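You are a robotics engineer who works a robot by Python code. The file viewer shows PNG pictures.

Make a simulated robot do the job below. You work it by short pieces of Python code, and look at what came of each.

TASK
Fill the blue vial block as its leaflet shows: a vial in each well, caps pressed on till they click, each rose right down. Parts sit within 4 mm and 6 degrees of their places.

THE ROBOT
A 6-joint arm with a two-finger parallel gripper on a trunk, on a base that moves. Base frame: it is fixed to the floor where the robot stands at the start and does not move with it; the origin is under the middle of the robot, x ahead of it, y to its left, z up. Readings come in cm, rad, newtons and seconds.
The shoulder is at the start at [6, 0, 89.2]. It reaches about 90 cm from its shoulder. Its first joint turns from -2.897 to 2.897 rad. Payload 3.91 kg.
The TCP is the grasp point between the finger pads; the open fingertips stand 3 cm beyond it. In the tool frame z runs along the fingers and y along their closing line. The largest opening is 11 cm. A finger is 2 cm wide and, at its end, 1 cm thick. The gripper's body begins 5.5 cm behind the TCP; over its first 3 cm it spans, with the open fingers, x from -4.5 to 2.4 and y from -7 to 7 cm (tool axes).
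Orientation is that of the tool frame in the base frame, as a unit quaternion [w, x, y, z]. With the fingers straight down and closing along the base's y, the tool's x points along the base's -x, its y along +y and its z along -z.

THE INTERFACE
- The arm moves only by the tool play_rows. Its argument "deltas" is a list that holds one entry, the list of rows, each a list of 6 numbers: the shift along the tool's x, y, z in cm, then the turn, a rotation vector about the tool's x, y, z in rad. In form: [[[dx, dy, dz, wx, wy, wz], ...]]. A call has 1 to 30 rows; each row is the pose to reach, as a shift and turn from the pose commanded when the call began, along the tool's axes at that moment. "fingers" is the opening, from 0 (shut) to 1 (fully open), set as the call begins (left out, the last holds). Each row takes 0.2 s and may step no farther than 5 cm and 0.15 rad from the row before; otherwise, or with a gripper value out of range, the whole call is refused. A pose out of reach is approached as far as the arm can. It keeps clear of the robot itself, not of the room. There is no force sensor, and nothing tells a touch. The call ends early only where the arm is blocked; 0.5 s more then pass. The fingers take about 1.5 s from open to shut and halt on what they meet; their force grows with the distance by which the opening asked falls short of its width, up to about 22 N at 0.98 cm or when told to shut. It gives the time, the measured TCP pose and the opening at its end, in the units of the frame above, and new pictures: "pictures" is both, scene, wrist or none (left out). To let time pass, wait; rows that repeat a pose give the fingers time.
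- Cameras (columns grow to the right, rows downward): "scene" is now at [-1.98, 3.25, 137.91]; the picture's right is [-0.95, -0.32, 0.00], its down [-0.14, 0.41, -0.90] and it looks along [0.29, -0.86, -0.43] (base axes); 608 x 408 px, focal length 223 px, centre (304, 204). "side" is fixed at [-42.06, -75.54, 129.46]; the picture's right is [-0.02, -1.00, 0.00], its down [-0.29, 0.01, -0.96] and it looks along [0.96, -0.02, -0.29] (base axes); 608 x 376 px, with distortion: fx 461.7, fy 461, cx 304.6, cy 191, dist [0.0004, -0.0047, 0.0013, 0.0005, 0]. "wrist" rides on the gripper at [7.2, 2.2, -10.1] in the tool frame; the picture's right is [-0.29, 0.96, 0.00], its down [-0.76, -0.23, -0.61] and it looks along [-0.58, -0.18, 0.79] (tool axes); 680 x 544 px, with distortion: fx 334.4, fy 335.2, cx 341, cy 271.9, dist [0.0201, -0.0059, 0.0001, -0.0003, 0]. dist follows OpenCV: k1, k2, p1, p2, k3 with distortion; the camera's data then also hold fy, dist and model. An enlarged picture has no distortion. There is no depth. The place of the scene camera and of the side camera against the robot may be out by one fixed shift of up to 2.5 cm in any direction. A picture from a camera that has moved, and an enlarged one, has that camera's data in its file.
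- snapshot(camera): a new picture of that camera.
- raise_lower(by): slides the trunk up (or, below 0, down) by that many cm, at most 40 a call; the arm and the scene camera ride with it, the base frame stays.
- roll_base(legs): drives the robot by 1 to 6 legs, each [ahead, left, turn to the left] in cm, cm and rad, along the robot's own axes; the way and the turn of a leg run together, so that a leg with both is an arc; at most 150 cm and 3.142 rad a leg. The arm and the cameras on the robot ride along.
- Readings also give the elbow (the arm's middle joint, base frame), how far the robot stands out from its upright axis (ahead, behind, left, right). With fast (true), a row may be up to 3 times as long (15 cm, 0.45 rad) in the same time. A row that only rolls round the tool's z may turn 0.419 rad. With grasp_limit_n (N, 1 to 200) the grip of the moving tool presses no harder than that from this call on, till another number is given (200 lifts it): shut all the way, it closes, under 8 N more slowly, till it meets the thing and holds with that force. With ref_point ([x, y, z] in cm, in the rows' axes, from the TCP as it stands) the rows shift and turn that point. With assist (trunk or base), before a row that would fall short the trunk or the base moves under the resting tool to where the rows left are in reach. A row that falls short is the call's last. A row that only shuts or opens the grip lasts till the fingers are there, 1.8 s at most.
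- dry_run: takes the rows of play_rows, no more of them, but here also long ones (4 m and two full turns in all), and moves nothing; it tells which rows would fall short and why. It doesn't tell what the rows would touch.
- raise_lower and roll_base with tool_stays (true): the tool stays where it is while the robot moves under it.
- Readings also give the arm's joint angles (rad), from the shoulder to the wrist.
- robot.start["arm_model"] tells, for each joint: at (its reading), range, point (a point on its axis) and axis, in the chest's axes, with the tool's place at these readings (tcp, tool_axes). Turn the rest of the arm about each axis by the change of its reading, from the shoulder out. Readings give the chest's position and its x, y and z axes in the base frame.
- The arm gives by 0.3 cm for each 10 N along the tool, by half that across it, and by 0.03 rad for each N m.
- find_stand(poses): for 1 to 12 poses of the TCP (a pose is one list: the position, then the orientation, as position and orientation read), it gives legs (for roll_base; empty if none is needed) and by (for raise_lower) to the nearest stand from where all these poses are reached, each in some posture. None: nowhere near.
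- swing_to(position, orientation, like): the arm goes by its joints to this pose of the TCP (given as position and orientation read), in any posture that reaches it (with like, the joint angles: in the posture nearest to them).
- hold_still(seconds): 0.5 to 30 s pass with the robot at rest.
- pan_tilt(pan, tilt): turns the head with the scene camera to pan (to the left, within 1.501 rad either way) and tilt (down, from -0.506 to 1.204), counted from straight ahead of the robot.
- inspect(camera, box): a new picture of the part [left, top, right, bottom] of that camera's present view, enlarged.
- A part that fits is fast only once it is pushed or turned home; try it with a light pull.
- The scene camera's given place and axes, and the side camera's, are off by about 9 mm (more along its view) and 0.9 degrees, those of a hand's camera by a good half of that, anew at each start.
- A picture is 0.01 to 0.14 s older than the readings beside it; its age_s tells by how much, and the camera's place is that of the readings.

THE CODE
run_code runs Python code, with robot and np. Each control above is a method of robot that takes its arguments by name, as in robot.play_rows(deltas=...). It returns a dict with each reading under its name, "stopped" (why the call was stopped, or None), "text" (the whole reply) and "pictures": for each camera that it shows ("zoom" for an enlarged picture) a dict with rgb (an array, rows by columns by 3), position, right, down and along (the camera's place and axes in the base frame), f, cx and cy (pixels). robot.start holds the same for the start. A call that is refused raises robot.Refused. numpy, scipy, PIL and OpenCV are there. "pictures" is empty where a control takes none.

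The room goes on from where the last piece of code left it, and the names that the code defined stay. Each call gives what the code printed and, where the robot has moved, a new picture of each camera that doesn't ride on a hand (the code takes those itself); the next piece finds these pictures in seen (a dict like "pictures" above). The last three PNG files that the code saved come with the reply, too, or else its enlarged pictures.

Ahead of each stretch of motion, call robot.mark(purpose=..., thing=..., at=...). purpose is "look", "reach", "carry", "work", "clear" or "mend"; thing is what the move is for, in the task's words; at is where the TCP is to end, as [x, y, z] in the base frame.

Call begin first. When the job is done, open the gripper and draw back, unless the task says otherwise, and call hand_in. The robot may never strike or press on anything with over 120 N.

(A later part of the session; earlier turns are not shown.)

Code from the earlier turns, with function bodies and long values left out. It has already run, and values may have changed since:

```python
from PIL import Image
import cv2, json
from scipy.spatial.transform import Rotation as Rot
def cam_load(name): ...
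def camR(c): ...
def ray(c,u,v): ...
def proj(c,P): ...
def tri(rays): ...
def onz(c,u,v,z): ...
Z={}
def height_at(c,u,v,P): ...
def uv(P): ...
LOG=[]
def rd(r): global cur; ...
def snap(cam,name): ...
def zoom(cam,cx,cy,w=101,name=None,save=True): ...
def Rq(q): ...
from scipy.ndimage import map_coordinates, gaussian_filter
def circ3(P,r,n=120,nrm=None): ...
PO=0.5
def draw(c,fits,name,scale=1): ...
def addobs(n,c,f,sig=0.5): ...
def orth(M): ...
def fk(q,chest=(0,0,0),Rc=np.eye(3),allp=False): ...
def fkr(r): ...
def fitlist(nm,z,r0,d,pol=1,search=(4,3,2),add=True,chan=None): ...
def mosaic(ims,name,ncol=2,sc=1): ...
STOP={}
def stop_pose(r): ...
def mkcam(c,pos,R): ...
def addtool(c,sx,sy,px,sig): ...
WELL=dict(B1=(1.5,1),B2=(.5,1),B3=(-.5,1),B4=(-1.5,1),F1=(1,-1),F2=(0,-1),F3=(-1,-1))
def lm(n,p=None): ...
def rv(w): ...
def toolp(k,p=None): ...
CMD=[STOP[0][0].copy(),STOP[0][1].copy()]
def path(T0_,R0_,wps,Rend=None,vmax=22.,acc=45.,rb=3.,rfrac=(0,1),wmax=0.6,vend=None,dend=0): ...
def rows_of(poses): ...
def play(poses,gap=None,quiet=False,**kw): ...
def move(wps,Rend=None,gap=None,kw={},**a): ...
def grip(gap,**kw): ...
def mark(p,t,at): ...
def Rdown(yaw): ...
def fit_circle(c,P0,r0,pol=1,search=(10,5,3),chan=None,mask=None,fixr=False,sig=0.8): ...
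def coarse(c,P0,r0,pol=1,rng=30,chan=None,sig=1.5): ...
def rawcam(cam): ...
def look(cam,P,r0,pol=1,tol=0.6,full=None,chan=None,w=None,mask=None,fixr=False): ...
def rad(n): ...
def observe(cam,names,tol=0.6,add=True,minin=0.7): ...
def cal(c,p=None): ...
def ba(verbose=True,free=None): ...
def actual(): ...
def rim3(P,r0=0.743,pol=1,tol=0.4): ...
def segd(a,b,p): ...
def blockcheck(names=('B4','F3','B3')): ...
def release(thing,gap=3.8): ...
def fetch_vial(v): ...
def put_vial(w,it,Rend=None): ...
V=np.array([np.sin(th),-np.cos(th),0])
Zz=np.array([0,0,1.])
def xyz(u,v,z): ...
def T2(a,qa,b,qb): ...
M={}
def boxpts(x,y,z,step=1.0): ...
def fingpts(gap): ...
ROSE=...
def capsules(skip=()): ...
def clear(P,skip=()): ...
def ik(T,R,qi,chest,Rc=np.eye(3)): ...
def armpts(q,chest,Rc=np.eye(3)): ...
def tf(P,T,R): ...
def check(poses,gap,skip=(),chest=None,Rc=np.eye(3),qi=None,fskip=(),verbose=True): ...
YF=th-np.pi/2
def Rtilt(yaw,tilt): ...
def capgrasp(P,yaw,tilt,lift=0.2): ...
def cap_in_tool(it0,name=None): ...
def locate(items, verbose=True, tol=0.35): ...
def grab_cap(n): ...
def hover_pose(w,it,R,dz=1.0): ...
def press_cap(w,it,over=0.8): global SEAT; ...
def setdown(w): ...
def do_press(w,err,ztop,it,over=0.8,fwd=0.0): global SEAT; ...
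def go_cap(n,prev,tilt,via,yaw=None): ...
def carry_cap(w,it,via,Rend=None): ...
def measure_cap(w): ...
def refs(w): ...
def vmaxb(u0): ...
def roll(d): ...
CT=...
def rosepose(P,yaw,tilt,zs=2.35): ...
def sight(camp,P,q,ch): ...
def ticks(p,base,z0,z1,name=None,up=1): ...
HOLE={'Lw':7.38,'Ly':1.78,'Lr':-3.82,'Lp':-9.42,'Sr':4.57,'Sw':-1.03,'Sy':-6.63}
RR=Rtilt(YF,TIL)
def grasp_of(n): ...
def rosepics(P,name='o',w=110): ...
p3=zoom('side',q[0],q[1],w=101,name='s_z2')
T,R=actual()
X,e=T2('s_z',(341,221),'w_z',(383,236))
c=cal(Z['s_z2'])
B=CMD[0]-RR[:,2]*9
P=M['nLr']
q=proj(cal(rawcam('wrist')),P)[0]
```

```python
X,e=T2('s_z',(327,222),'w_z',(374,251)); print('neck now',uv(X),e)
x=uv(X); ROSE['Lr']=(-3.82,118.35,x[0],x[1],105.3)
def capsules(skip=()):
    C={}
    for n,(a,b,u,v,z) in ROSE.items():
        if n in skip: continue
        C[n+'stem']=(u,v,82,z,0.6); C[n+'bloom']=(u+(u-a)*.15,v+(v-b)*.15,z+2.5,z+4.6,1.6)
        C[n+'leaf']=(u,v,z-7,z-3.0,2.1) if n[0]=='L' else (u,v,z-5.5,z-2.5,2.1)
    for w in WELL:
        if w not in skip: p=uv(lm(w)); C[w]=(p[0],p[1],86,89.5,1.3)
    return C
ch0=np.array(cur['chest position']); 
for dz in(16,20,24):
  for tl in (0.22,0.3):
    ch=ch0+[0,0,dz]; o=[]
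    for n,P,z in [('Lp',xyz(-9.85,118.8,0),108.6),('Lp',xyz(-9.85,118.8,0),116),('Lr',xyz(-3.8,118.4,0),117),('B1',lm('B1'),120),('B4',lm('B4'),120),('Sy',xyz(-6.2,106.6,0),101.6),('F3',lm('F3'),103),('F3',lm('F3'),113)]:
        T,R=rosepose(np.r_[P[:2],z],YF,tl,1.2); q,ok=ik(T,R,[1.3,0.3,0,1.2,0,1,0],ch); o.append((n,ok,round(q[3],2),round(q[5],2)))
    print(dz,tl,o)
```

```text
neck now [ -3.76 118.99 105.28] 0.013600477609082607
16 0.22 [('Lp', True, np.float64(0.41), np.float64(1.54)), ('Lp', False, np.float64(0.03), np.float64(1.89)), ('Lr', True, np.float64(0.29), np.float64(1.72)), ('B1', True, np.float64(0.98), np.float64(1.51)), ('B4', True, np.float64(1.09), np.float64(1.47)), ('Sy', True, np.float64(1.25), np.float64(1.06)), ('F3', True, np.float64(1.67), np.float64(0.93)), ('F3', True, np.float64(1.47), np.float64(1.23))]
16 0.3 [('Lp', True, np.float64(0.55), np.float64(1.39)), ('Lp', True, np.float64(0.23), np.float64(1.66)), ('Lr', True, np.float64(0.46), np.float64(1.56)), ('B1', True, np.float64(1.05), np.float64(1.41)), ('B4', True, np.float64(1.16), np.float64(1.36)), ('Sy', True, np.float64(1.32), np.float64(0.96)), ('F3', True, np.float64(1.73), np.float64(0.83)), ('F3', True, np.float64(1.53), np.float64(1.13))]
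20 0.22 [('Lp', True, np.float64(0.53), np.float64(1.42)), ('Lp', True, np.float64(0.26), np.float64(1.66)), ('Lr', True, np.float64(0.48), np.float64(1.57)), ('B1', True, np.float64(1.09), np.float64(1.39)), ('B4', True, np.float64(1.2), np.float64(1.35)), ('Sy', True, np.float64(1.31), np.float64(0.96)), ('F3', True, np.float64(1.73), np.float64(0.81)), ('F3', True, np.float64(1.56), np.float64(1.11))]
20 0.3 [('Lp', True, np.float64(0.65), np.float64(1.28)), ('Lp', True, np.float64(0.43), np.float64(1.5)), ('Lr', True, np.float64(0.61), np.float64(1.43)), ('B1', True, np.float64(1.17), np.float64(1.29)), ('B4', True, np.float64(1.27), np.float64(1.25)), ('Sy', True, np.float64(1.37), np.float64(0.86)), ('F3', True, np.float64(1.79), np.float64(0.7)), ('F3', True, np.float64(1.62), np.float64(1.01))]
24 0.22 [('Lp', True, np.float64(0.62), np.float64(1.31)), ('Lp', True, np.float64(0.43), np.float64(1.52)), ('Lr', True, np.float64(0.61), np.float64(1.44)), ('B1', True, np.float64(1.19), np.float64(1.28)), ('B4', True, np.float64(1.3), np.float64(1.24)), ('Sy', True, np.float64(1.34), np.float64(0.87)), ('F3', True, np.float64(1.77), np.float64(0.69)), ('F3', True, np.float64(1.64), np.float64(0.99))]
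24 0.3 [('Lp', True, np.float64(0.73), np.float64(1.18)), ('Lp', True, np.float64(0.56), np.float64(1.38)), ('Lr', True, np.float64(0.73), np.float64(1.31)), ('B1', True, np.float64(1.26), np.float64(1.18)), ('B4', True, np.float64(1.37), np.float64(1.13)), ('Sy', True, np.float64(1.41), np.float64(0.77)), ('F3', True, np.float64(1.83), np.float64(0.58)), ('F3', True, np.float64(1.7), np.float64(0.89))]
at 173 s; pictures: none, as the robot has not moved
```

```python
def bloom_of(n):
    a,b,u,v,z=ROSE[n]; zb=z+3.2; k=(zb-84.2)/(z-84.2)
    return xyz(a+(u-a)*k,b+(v-b)*k,zb),xyz(a,b,zb)
TL=0.18; RL=Rtilt(YF,TL); ZS=1.4
Bc,Bh=bloom_of('Lr'); G=rosepose(Bc,YF,TL,ZS)[0]; print(uv(Bc),uv(G))
mark('mend','long red rose',CMD[0])
T0_,R0_=stop_pose(cur); off=T0_-CMD[0]; Roff=R0_@CMD[1].T
r=rd(robot.raise_lower(by=24,tool_stays=True)); k=len(LOG)-1; STOP[k]=stop_pose(r); print(r['text']); print('moved',STOP[k][0]-T0_,Rot.from_matrix(STOP[k][1]@R0_.T).as_rotvec()*1e3)
CMD[0]=STOP[k][0].copy(); CMD[1]=STOP[k][1].copy()
PRE=G+[0,0,5.3]
ps=path(CMD[0],CMD[1],[CMD[0]+[0,0,6.0],PRE+[0,0,1.0]-V*2,PRE],RL,rb=[3,2],rfrac=(0.0,0.9))
ok,best,qs=check(ps,4.1); print(len(ps)); ok2,best2,_=check(path(PRE,RL,[G]),4.1,qi=qs[-1],fskip=('Lrbloom','Lrstem'))
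```

```text
[ -3.75 119.08 108.5 ] [ -3.75 118.83 109.88]
time_s: 177.2
position: [34.98, -104.01, 111.37]
orientation: [0.317, 0.525, 0.76, -0.216]
finger_gap: 2.25
joint angles: [1.731, 0.539, 0.0, 1.578, 0.892, 0.476, -1.223]
elbow: [34.28, -63.44, 145.71]
trunk travel left (down, up): [-57.2, 1.8]
robot x, y, heading: [31.13, -47.51, 0.001]
stands out: [29.6, 29.6, 29.6, 59.6]
chest position: [31.01, -47.9, 113.07]
chest axes: [[1.0, -0.0044, 0.0004], [0.0044, 1.0, 0.0006], [-0.0004, -0.0006, 1.0]]
head pan, tilt: [-1.248, 0.443]
moved [-0.09  0.   -0.03] [ 0.22 -0.15  0.31]
ok {'fing': (1.3, 'Lybloom', 7), 'body': (8.9, 'Lybloom', 7), 'cam': (10.9, 'Swbloom', 0), 'arm': (12.3, 'leaflet', 7)} q [ 1.57  0.94  0.    0.6   0.06  1.44 -0.36] maxstep 0.28
8
ok {'fing': (-0.1, 'Lybloom', 3), 'body': (3.7, 'Lybloom', 3), 'cam': (9.1, 'Lybloom', 3), 'arm': (12.3, 'leaflet', 0)} q [ 1.57  0.96  0.    0.71  0.06  1.3  -0.37] maxstep 0.05
at 177 s; pictures: scene, side
```

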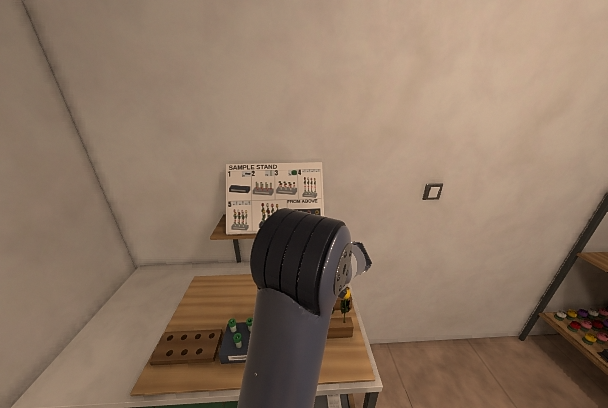

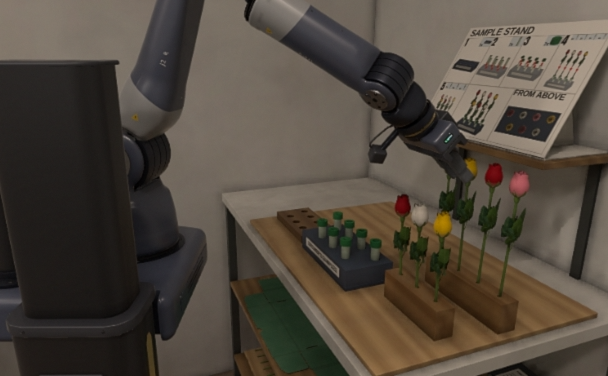

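```python
RL=Rtilt(YF-0.35,TL); G=rosepose(Bc,YF-0.35,TL,ZS)[0]; PRE=G+[0,0,5.3]
ps=path(CMD[0],CMD[1],[CMD[0]+[0,0,6.0],PRE+[0,0,1.0]-V*2,PRE],RL,rb=[3,2],rfrac=(0.0,0.9))
ok,best,qs=check(ps,4.0); ok2,best2,_=check(path(PRE,RL,[G]),4.0,qi=qs[-1],fskip=('Lrbloom','Lrstem'))
assert ok and ok2 and min(v[0] for v in best.values())>0.9
mark('reach','long red rose',G); play(ps,gap=4.0)
def ring(p,P,r,n=48,col=(0,255,255)):
    c=cal(p); im=p['rgb'].copy()
    for PP in np.atleast_2d(P):
        for q in proj(c,circ3(PP,r,n)): cv2.circle(im,(int(q[0]),int(q[1])),1,col,-1)
    return im
def bloompics(Bc,name='o'):
    q=proj(cal(rawcam('side')),Bc)[0]; p1=zoom('side',q[0],q[1]-8,w=101)
    q=proj(cal(rawcam('wrist')),Bc)[0]; p2=zoom('wrist',q[0],q[1],w=200)
    mosaic([ring(p1,Bc-[0,0,.3],1.52),ring(p2,Bc-[0,0,.3],1.52)],name)
bloompics(Bc); p=snap('wrist','w')
```

```text
ok {'fing': (1.4, 'Lrbloom', 8), 'body': (8.7, 'Lybloom', 8), 'cam': (10.9, 'Swbloom', 0), 'arm': (12.0, 'leaflet', 8)} q [ 1.55  0.93  0.    0.62 -0.    1.42  0.01] maxstep 0.31
ok {'fing': (0.2, 'Lybloom', 3), 'body': (3.4, 'Lybloom', 3), 'cam': (7.9, 'Lybloom', 3), 'arm': (12.0, 'leaflet', 0)} q [ 1.55  0.95  0.    0.73 -0.    1.28  0.01] maxstep 0.05
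k 89 t 180.0 rows 9 cmd [  38.58 -112.47  115.18] read-cmd [-0.05 -0.04 -0.02] fk-cmd [ 0.01 -0.09  0.11] rot [-0.5  7.2 -0.7] gap 4.04
at 180 s; pictures: scene, side, o.png, w.png
```

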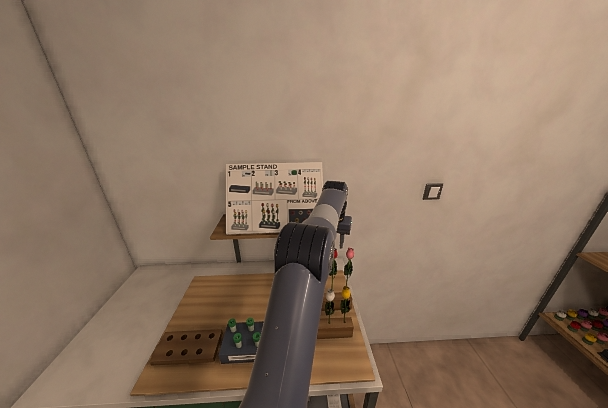

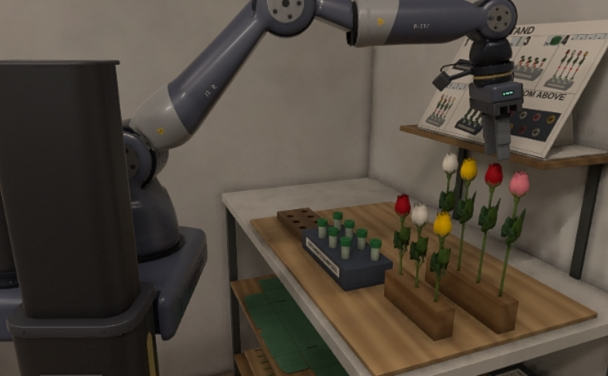

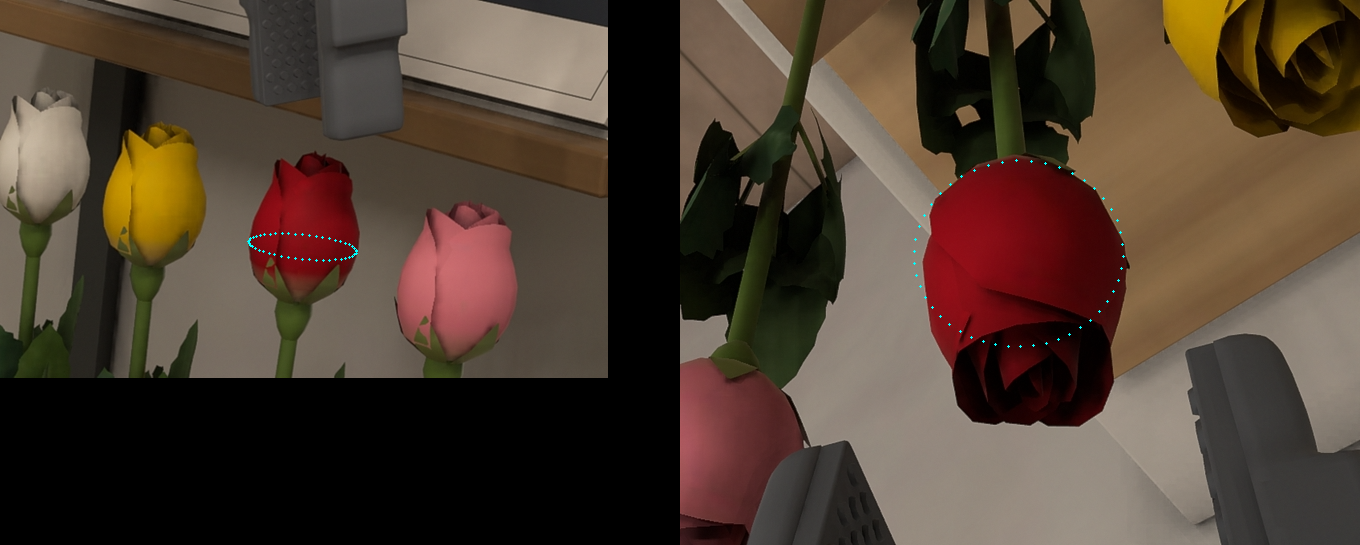

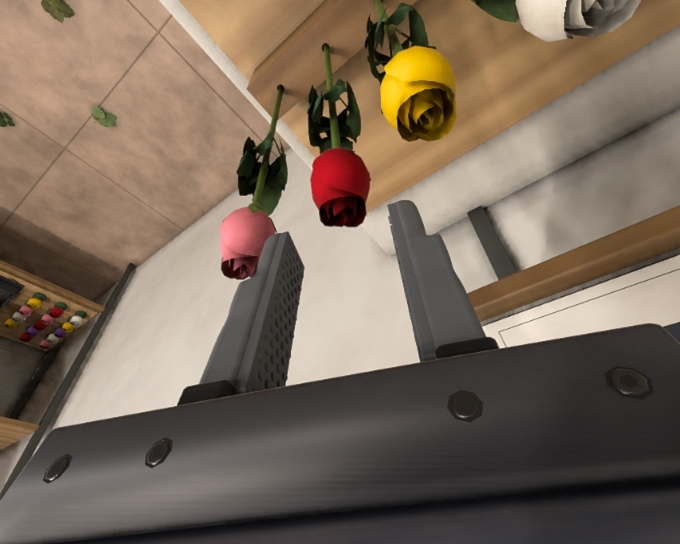

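```python
G2=G+RL[:,1]*0.05
move([G2],vmax=8)
bloompics(Bc,'o1')
grip(0,grasp_limit_n=5)
bloompics(Bc,'o')
```

```text
k 90 t 181.4 rows 5 cmd [  38.63 -112.47  109.88] read-cmd [-0.02 -0.06 -0.02] fk-cmd [0.01 0.05 0.01] rot [ 0.4  8.1 -0.4] gap 4.04 
k 91 t 182.4 rows 1 cmd [  38.63 -112.47  109.88] read-cmd [-0.08 -0.13  0.08] fk-cmd [-0.01  0.01  0.12] rot [3.6 6.7 0.8] gap 3.13
at 182 s; pictures: scene, side, o1.png, o.png
```

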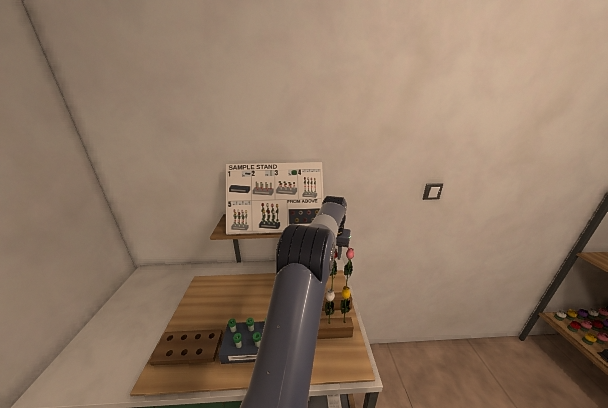

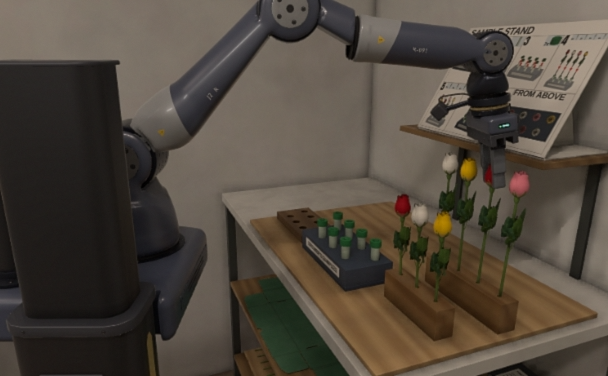

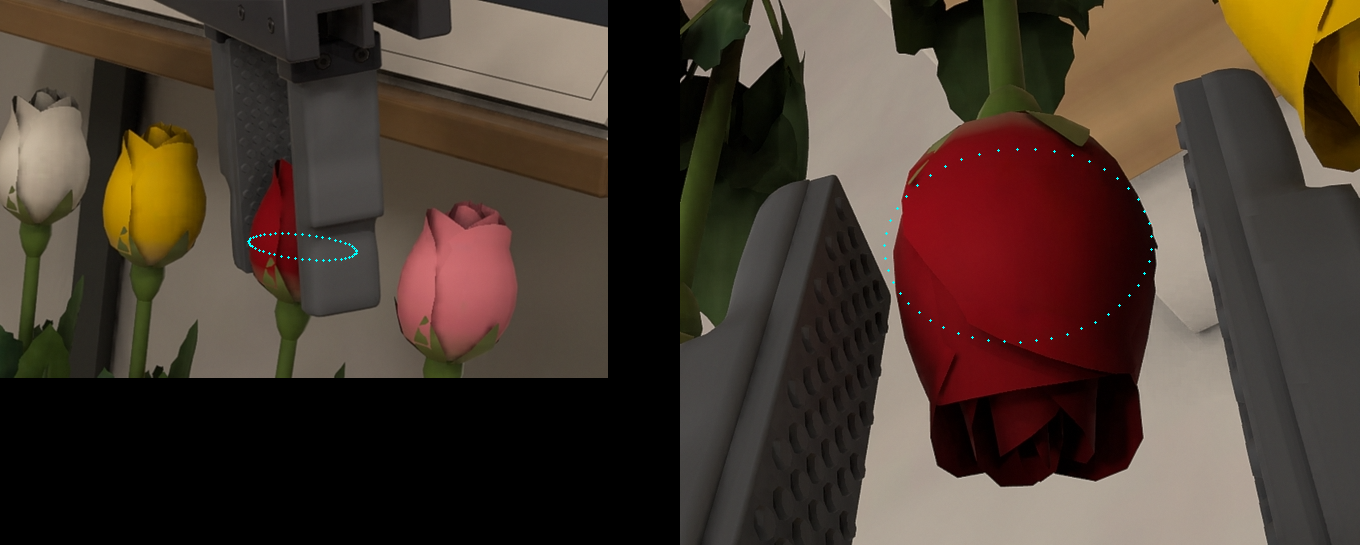

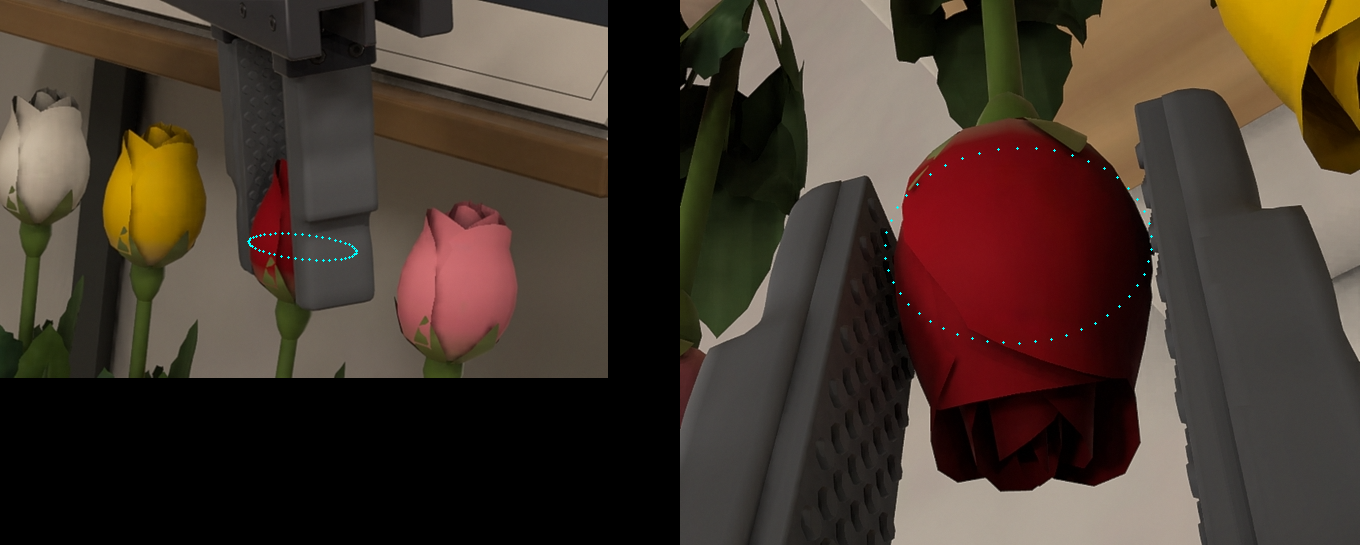

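```python
def align(d):
    d=d/np.linalg.norm(d); w=np.cross(d,Zz); return rv(w/max(np.linalg.norm(w),1e-9)*np.arcsin(np.linalg.norm(w)))
def rosepts(n,Bc,axis):
    # spheres along the rose (world), from its foot up
    top=Bc[2]; pts=[]; zn=ROSE[n][4]
    for z in np.arange(81.3,zn,0.8): pts.append(np.r_[Bc+axis*(z-top)/axis[2],0.3])
    for z in (np.arange(zn-7,zn-2.9,1.) if n[0]=='L' else np.arange(zn-5.5,zn-2.4,1.)): pts.append(np.r_[Bc+axis*(z-top)/axis[2],2.1])
    for z in (zn+2.5,zn+3.5,zn+4.6): pts.append(np.r_[Bc+axis*(z-top)/axis[2],1.6])
    return np.array(pts)
def check_rose(ps,pt,skip,start=0):
    best=(99,)
    for i,(T,R) in enumerate(ps):
        P=tf(pt,T,R); sk=tuple(skip)+(('Lh','Sh','board','bench') if P[0,2]<87.9 and np.linalg.norm(P[0,:2]-tf(pt,*ps[0])[0,:2])<0.15 else ())
        d=clear(P,sk); n=min(d,key=d.get)
        if d[n]<best[0]: best=(round(d[n],2),n,i)
    print('rose clearance',best); return best[0]
def plan_carry(n,w,Bc,via,lift=8.3,hov=1.2):
    T,R=CMD; a,b=ROSE[n][:2]; axis=Bc-xyz(a,b,84.2); axis/=np.linalg.norm(axis)
    foot=Bc+axis*(81.22-Bc[2])/axis[2]; ft=R.T@(foot-T)
    pt=rosepts(n,Bc,axis); pt[:,:3]=(pt[:,:3]-T)@R
    Rend=align(axis)@R; H=CT[w]+[0,0,hov]-Rend@ft
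    ps=path(T,R,[T+axis*(lift+1.5)]+[np.r_[x[:2],H[2]+0.8] for x in via]+[np.r_[H[:2],H[2]+1.0],H],Rend,rb=[2.2]+[4]*len(via)+[1.0],vmax=16,acc=30,rfrac=(0.25,0.8))
    ok,best,qs=check(ps,3.2,skip=(n,)); cr=check_rose(ps,pt,(n,))
    return ps,ft,ok and min(v[0] for v in best.values())>0.3 and cr>0.5
CT['F3']=np.r_[lm('F3')[:2],90.55]
Bc2=Bc+RL[:,1]*0.05
ps,ft,good=plan_carry('Lr','B1',Bc2,[xyz(-3,111.5,0),xyz(12,111.5,0)]); print(len(ps),ft); assert good
print(robot.dry_run(deltas=[rows_of(ps)])['text'])
mark('carry','long red rose',ps[-1][0]-[0,0,9.3]); play(ps)
def tippics(w,ft,name='o'):
    T,R=actual(); P=T+R@ft; out=[]
    for cam,wd in(('side',60),('wrist',113),('scene',60)):
        q=proj(cal(rawcam(cam)),(P+CT[w])/2)[0]; p=zoom(cam,q[0],q[1]-(6 if cam=='side' else 0),w=wd,name='tip_'+cam,save=False); im=ring(p,CT[w],0.742,24)
        for q in proj(cal(p),[P,P+R@(-ft)/np.linalg.norm(ft)*3]): cv2.circle(im,(int(q[0]),int(q[1])),2,(255,0,0),-1)
        out.append(im)
    mosaic(out,name); print('foot expected',P,'cap',CT[w])
tippics('B1',ft); p=snap('wrist','w')
```

```text
ok {'fing': (0.5, 'Lybloom', 0), 'body': (4.0, 'Lybloom', 0), 'cam': (8.3, 'Lybloom', 0), 'arm': (11.8, 'leaflet', 2)} q [ 0.83  0.49  0.    1.18 -0.13  1.31  0.75] maxstep 0.15
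rose clearance (0.73, 'B1', 20)
21 [ 5.62 -0.41 28.11]
every row is in reach
k 92 t 187.7 rows 21 cmd [ 69.36 -87.15 120.41] read-cmd [ 0.07  0.03 -0.11] fk-cmd [ 0.1  -0.03  0.02] rot [ 5.   3.4 -0. ] gap 3.14 
foot expected [ 69.37 -87.3   91.7 ] cap [ 69.38 -87.44  90.55]
at 188 s; pictures: scene, side, o.png, w.png
```

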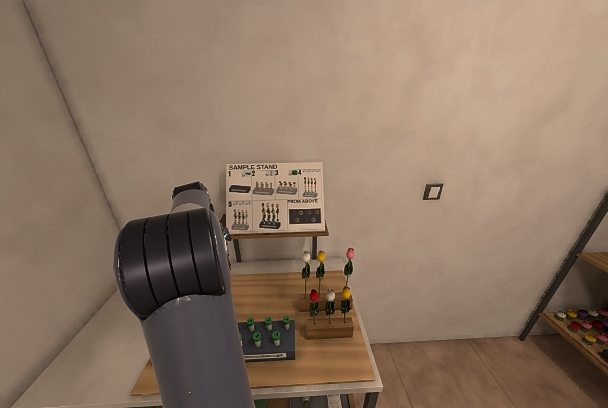

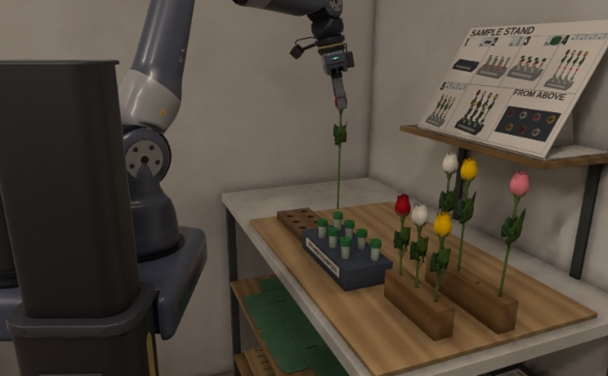

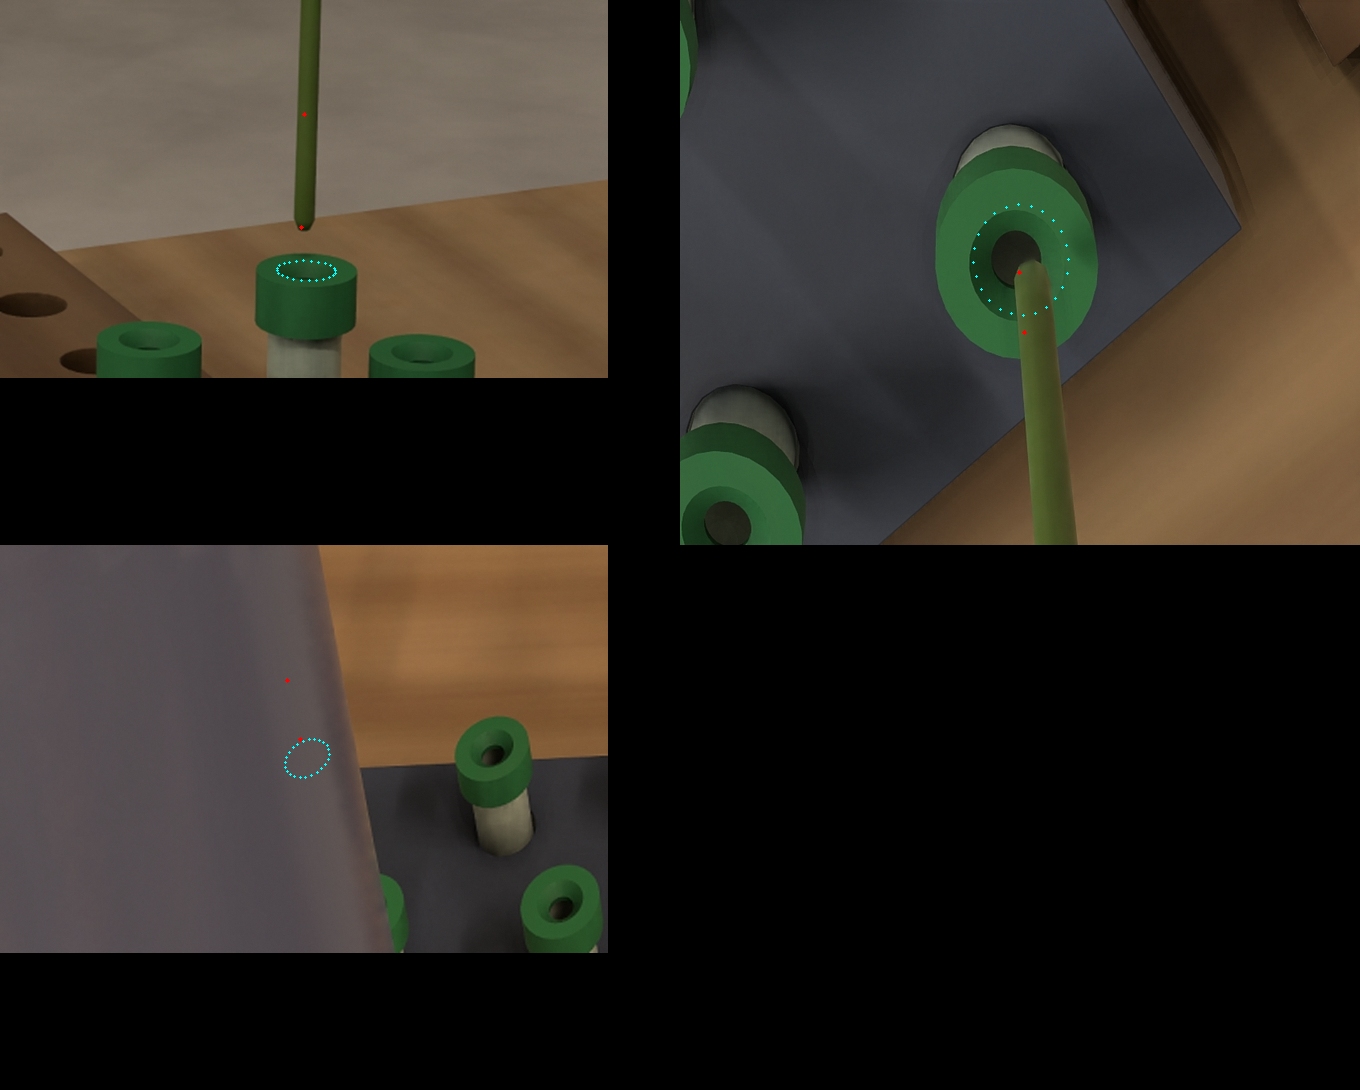

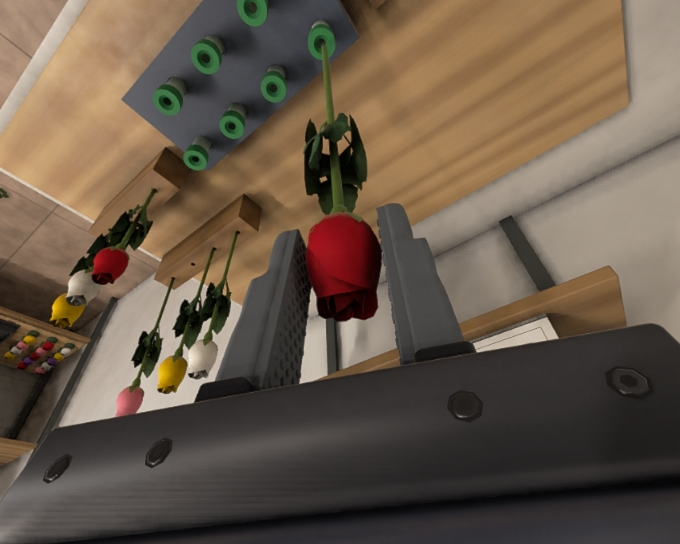

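```python
def stem_plane(cam,P0,P1,w,half=0.9):
    q=proj(cal(rawcam(cam)),[P0,P1]).mean(0); p=zoom(cam,q[0],q[1],w=w); c=cal(p); im=gaussian_filter(p['rgb'].astype(float),(0.7,0.7,0))
    m=((im[...,1]>1.04*im[...,0])&(im[...,2]<0.78*im[...,0])).astype(float)
    pts=[];wd=[]
    a,b=proj(c,[P0,P1]); t=(b-a)/np.linalg.norm(b-a); nn=np.array([t[1],-t[0]])
    for s in np.linspace(0,1,60):
        P=P0+(P1-P0)*s; q=proj(c,P)[0]; sc=c['f']/((P-c['position'])@c['along']); ss=np.arange(-half*sc,half*sc,0.25)
        S=q+ss[:,None]*nn; v=map_coordinates(m,[S[:,1]-PO,S[:,0]-PO],order=1,mode='constant')
        wdt=v.sum()*0.25/sc
        if v.sum()>0:
            mu=(v*ss).sum()/v.sum(); sd=np.sqrt((v*(ss-mu)**2).sum()/v.sum())/sc
            if 0.4<wdt<0.78 and sd<wdt/3.46*1.15: pts.append(q+mu*nn); wd.append(wdt)
    pts=np.array(pts); assert len(pts)>10,(cam,len(pts))
    vx,vy,x0,y0=cv2.fitLine(pts.astype(np.float32),cv2.DIST_HUBER,0.5,0.01,0.01).ravel()
    d1=ray(c,x0-100*vx,y0-100*vy)[1]; d2=ray(c,x0+100*vx,y0+100*vy)[1]; n=np.cross(d1,d2); n/=np.linalg.norm(n)
    return n,c,m,len(pts),np.median(wd),p
def measure_stem(foot,axis,L=10,findfoot=True):
    n1,c1,m1,k1,w1,p1=stem_plane('side',foot+axis*0.6,foot+axis*L,101); n2,c2,m2,k2,w2,p2=stem_plane('wrist',foot+axis*1.2,foot+axis*L,113)
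    d=np.cross(n1,n2); d/=np.linalg.norm(d)*np.sign(d[2])
    P=np.linalg.solve(np.array([n1,n2,Zz]),[n1@c1['position'],n2@c2['position'],foot[2]])
    if findfoot:
        ss=np.arange(2,-1,-0.02); q=proj(c1,P+ss[:,None]*d); v=map_coordinates(m1,[q[:,1]-PO,q[:,0]-PO],order=1)
        P=P+d*(ss[np.argmax(v<0.5)]+0.06)
    print('stem: foot',P,'lean mrad',np.round(d[:2]*1e3,1),'pts',k1,k2,'width',round(w1,2),round(w2,2))
    return P,d
T,R=locate([(CT[w],0.742,0) for w in ['B2','B3','F1','F2','F3','B4']])
F,ax=measure_stem(T+R@ft,Zz)
f,c=look('wrist',CT['B1'],0.742,pol=0,tol=0.2); print('cap now',f['P'],f['inl'],'err',F[:2]-CT['B1'][:2])
```

```text
locate n 5 corr [0.11 0.03 0.  ] [ 0.9  0.4 -2. ] res 1.8
stem: foot [ 69.61 -87.35  91.64] lean mrad [-6.7 -5.4] pts 60 38 width 0.46 0.42
cap now [ 69.39 -87.44  90.55] 0.8166666666666667 err [0.23 0.09]
at 188 s; pictures: 621_zoom.png, 623_zoom.png, 625_zoom.png
```

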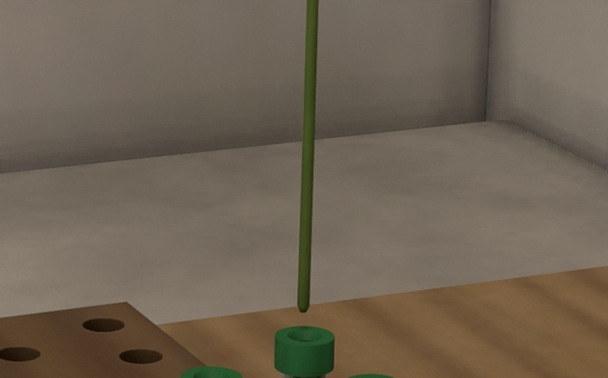

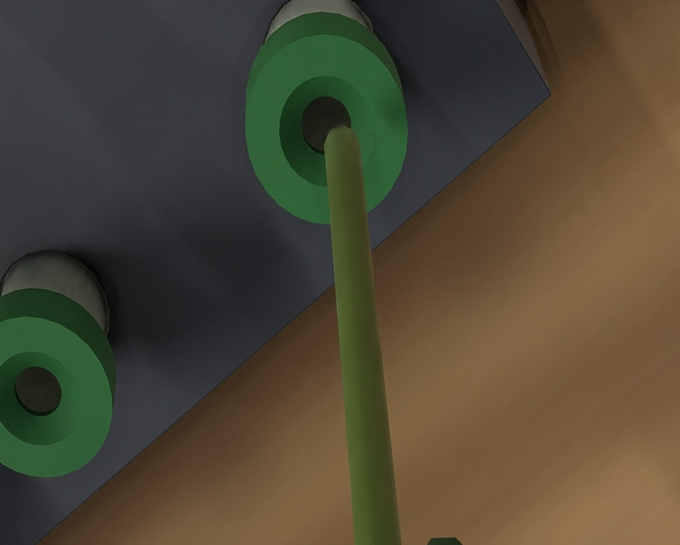

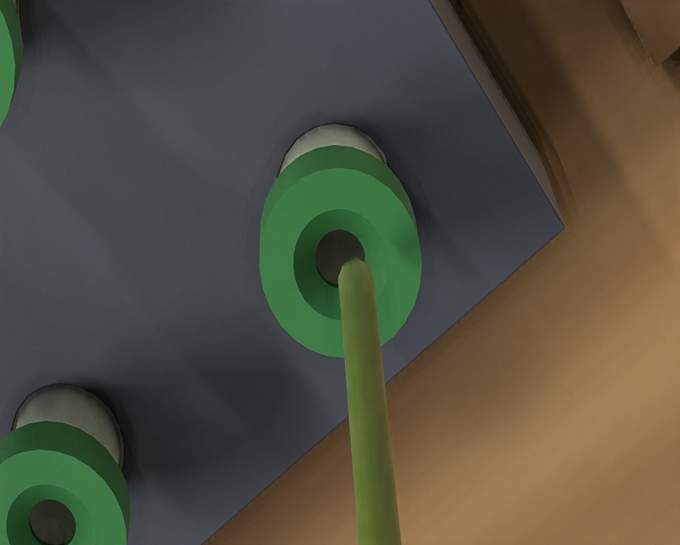

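```python
def insert(w,F,ax,zend=82.25,aim=None):
    T,R=actual(); Ra=align(ax); Rn=Ra@CMD[1]
    aim=CT[w] if aim is None else aim
    Fn=T+Ra@(F-T)                      # where the foot goes by the turn alone
    d=np.r_[aim[:2]-Fn[:2],0]; H=CMD[0]+d
    E=H+[0,0,zend-Fn[2]]
    ps=[(H+[0,0,-0.25],Rn)]+path(H+[0,0,-0.25],Rn,[E],vmax=7,acc=20,vend=3,dend=1.0)
    mark('carry',THING,E); play(ps); return R.T@(F-T)
THING='long red rose'
ft=insert('B1',F,ax)
T,R=locate([(CT[w],0.742,0) for w in ['B2','B3','F1','F2','F3','B4']]); print('foot if no slip',T+R@ft,'deflection',T-CMD[0])
P,d=measure_stem(np.r_[CT['B1'][:2],91.0],Zz,L=5,findfoot=False)
q=proj(cal(rawcam('side')),np.r_[CT['B1'][:2],100])[0]; p=zoom('side',q[0],q[1],w=220); i1=ticks(p,CT['B1'],104,113,up=2)
p=snap('wrist','w'); Image.fromarray(i1).save('o.png')
```

```text
k 93 t 190.0 rows 11 cmd [ 69.32 -87.08 111.02] read-cmd [-0.01 -0.05  0.29] fk-cmd [-0.05 -0.05  0.39] rot [-2.5  2.  -1.9] gap 3.15 
locate n 6 corr [ 0.16  0.02 -0.05] [ 1.3  1.4 -1.6] res 1.9
foot if no slip [ 69.32 -87.7   82.59] deflection [ 0.13 -0.03  0.29]
stem: foot [ 69.38 -87.53  91.  ] lean mrad [-9.9  3.3] pts 55 56 width 0.42 0.44
at 190 s; pictures: scene, side, w.png, o.png
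```

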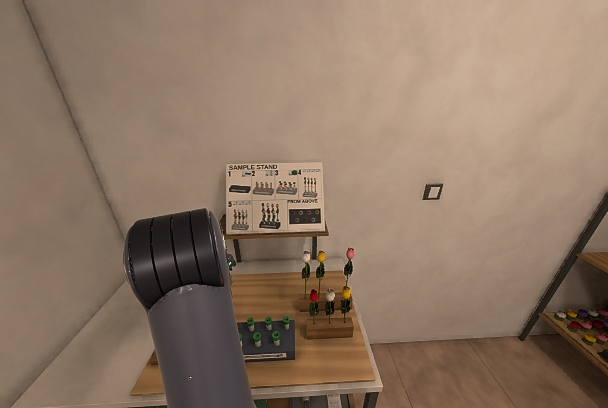

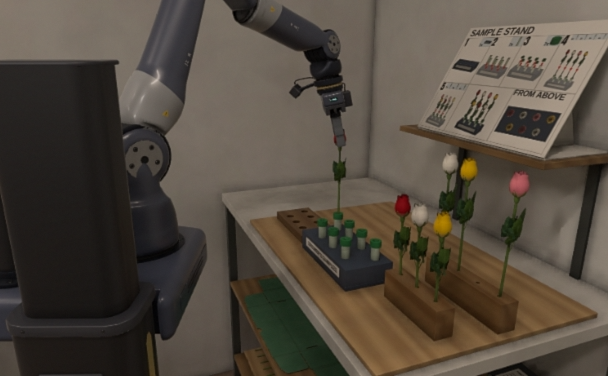

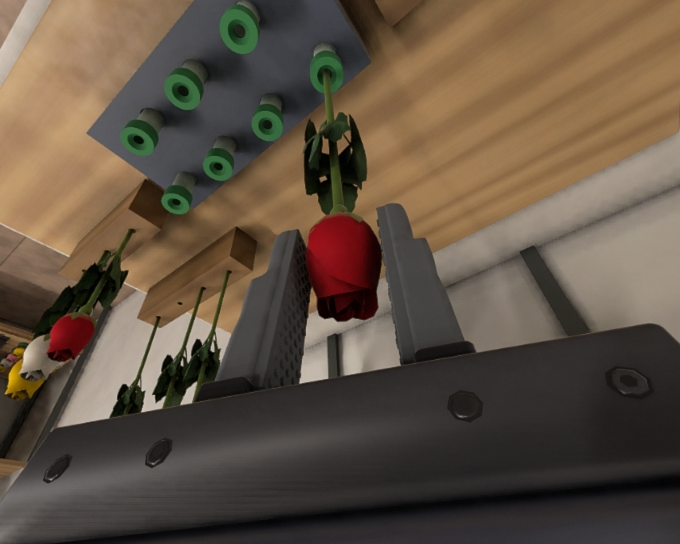

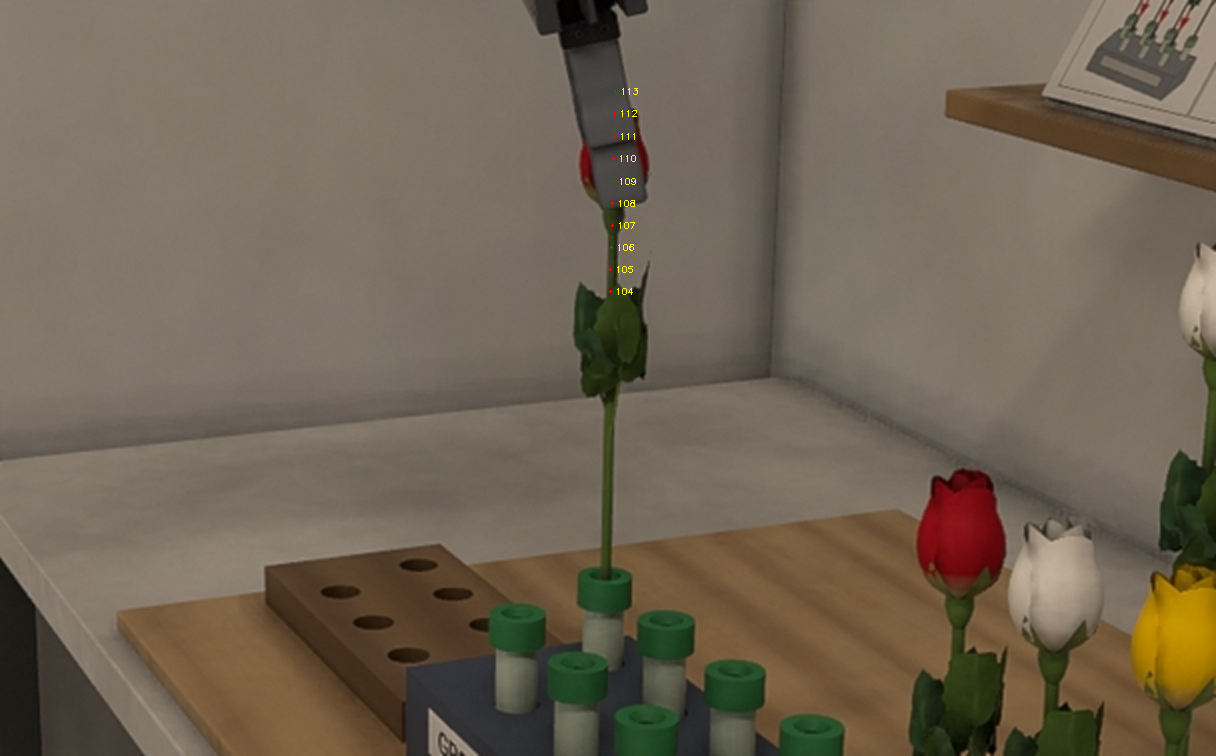

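```python
NAME={'Lw':'long white rose','Ly':'long yellow rose','Lr':'long red rose','Lp':'long pink rose','Sr':'short red rose','Sw':'short white rose','Sy':'short yellow rose'}
for n in ROSE: ROSE[n]=(HOLE[n],)+tuple(ROSE[n][1:])
def placed(n,w,lean=(0,0)):
    p=uv(CT[w]); z=ROSE[n][4]+1.38; ROSE[n]=(p[0],p[1],p[0]+lean[0],p[1]+lean[1],z)
def plan_reach(n,prev,via,yaw,tilt,gap=4.1,up=7.0):
    Bc,_=bloom_of(n); a,b=ROSE[n][:2]; axis=Bc-xyz(a,b,84.2); axis/=np.linalg.norm(axis)
    R_=align(axis).T@Rtilt(yaw,tilt); G=Bc-R_@[0,0,ZS]
    ps=path(CMD[0],CMD[1],[CMD[0]+[0,0,up+0.5]]+via+[G+axis*up,G],R_,rb=[2.0]+[5]*len(via)+[2.0],vend=7,dend=4,rfrac=(0.2,0.8))
    ok,best,qs=check(ps,gap,fskip=(n+'bloom',n+'stem',prev+'bloom',prev+'stem'))
    d=min(clear(tf(fingpts(gap),T,R))[m+'bloom'] for T,R in ps for m in(n,prev)); print('own blooms',round(d,2),len(ps))
    return ps,Bc,ok and min(v[0] for v in best.values())>0.1 and d>0.1
placed('Lr','B1')
ps,Bc,good=plan_reach('Lw','Lr',[],YF-0.35,TL); assert good
release('long red rose',gap=4.1)
mark('reach',NAME['Lw'],ps[-1][0]); play(ps)
bloompics(Bc,'o1')
def rose_state(w,n):
    P=np.r_[CT[w][:2],91.0]; L=5.5 if n[0]=='L' else 2.0
    q=proj(cal(rawcam('side')),np.r_[CT[w][:2],100])[0]; p=zoom('side',q[0],q[1],w=200,name='st_side',save=False); i1=ticks(p,CT[w],92,113,up=1.6)
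    q=proj(cal(rawcam('scene')),np.r_[CT[w][:2],101])[0]; p=zoom('scene',q[0],q[1],w=130,name='st_scene',save=False); i2=ticks(p,CT[w],92,113,up=1.6)
    mosaic([i1,i2],'o')
rose_state('B1','Lr')
```

```text
ok {'fing': (0.3, 'Lybloom', 15), 'body': (3.9, 'Lwbloom', 15), 'cam': (10.0, 'Lwbloom', 15), 'arm': (13.3, 'Lwbloom', 15)} q [ 1.39  0.82  0.    0.96 -0.    1.16  0.18] maxstep 0.09
own blooms 0.4 16
k 95 t 194.5 rows 16 cmd [  47.96 -107.53  109.87] read-cmd [-0.18 -0.01 -0.  ] fk-cmd [-0.14 -0.01  0.04] rot [-2.2  8.   3.5] gap 4.13
at 195 s; pictures: scene, side, o1.png, o.png
```

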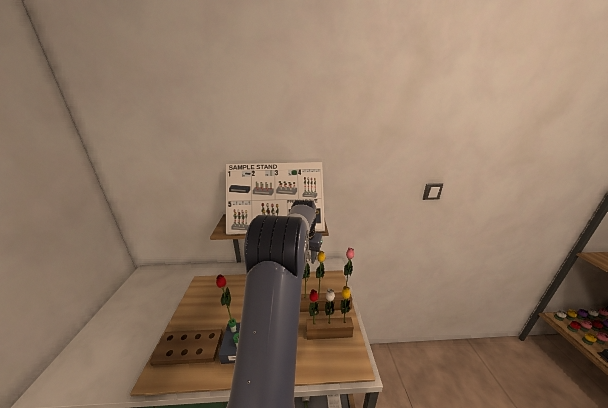

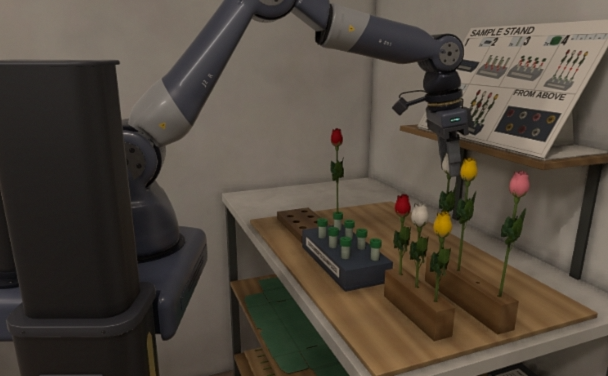

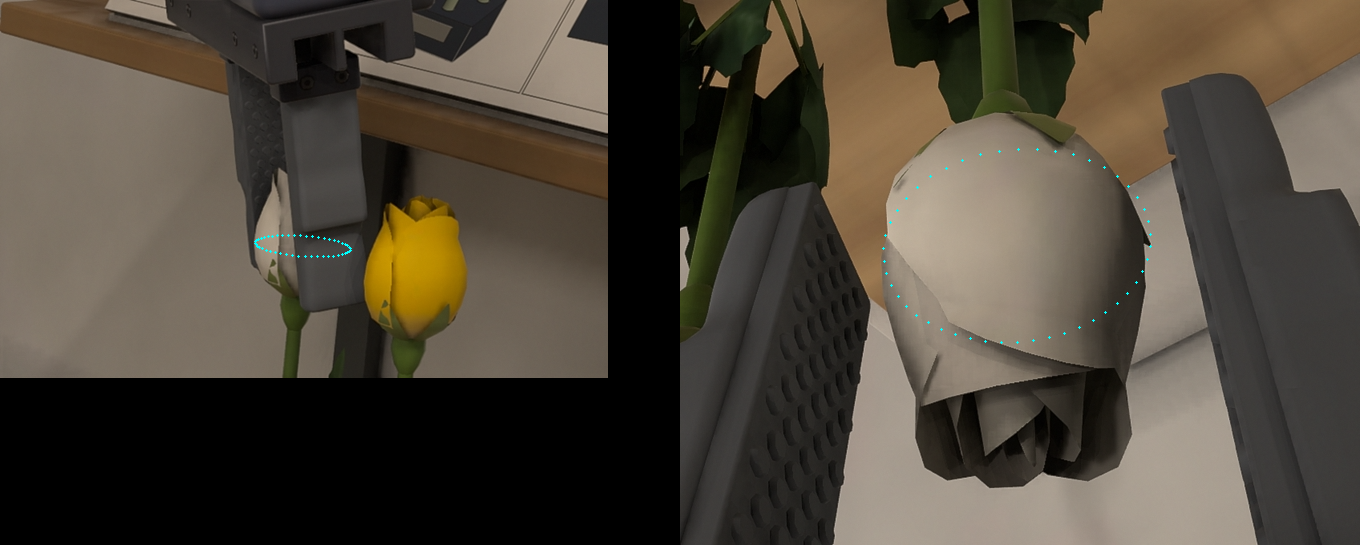

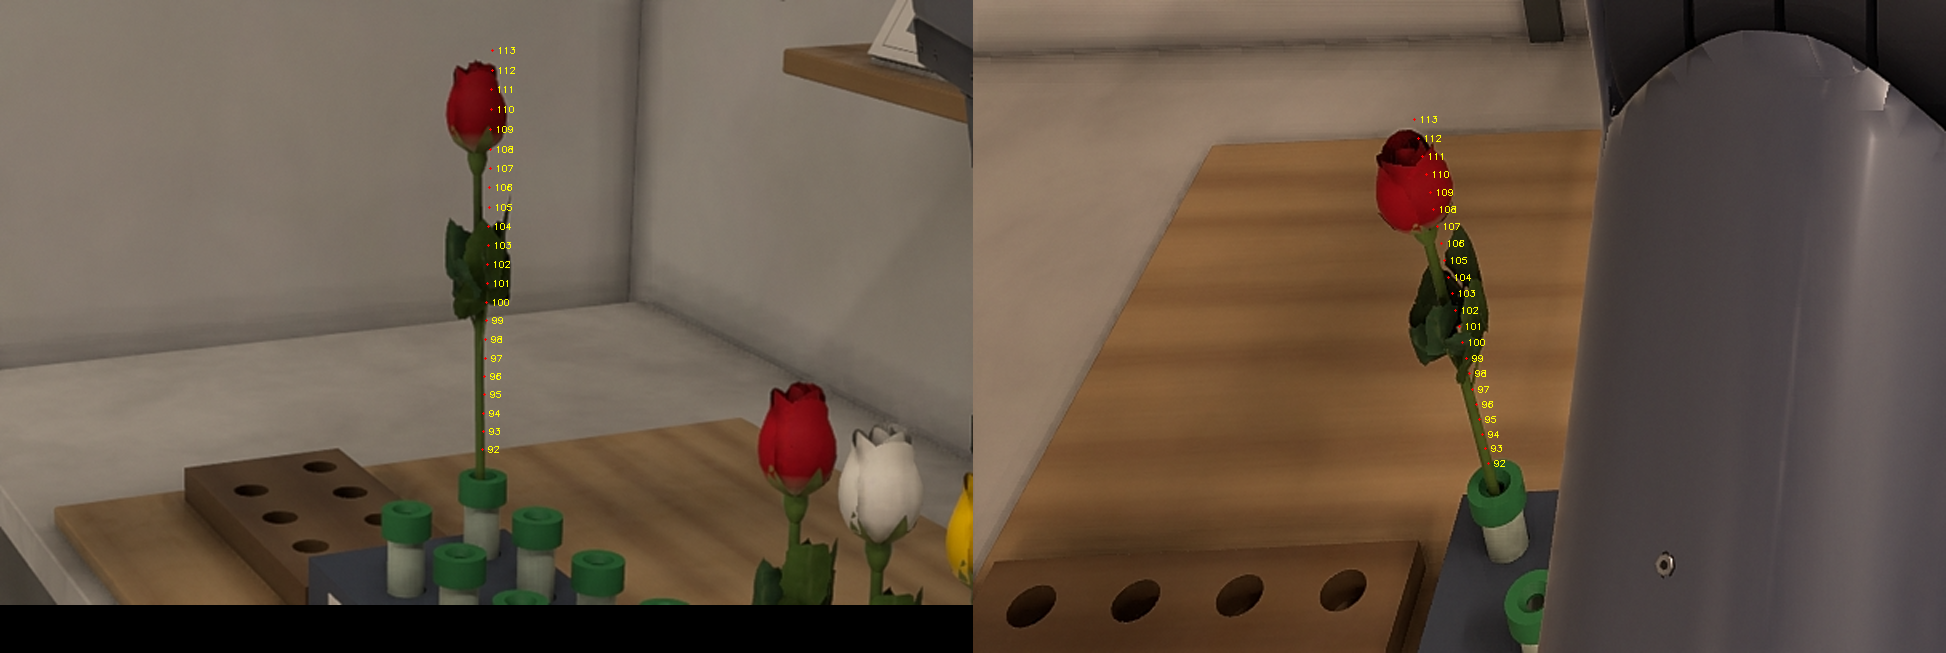

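```python
def line_from(camA,camB,P0,P1,wA=101,wB=101):
    n1,c1,m1,k1,w1,p1=stem_plane(camA,P0,P1,wA); n2,c2,m2,k2,w2,p2=stem_plane(camB,P0,P1,wB)
    d=np.cross(n1,n2); d/=np.linalg.norm(d)*np.sign(d[2])
    P=np.linalg.solve(np.array([n1,n2,Zz]),[n1@c1['position'],n2@c2['position'],90.55]); return P,d,k1,k2
X,e=T2('st_side',(477.5/1.6,174/1.6),'st_scene',((1431-973)/1.6,253/1.6)); print('neck',X,e,'offset',X[:2]-lm('B1')[:2])
f,c=look('side',CT['B1'],1.27,pol=0,tol=0.3); g,c2=look('scene',CT['B1'],1.27,pol=0,tol=0.4); print('cap side',f['P']-lm('B1'),f['inl'],'cap scene',g['P']-lm('B1'),g['inl'])
g,c2=look('scene',CT['F1'],1.27,pol=0,tol=0.4); print('F1 scene',g['P']-CT['F1'],g['inl'])
Pb=np.r_[CT['B1'][:2],91.2]
try:
    P,d,k1,k2=line_from('side','scene',Pb,Pb+[0.1,0.15,6]); print(P-lm('B1'),d,k1,k2)
except Exception as ex: print(ex)
```

```text
neck [ 69.13 -86.64 106.64] 0.20027418417368203 offset [-0.24  0.87]
cap side [-0.02  0.03  4.36] 0.9 cap scene [-0.04  0.02  4.36] 0.875
F1 scene [-0.03 -0.02  0.  ] 0.7083333333333334
('scene', 1)
at 195 s; pictures: 658_zoom.png, 660_zoom.png, 662_zoom.png
```

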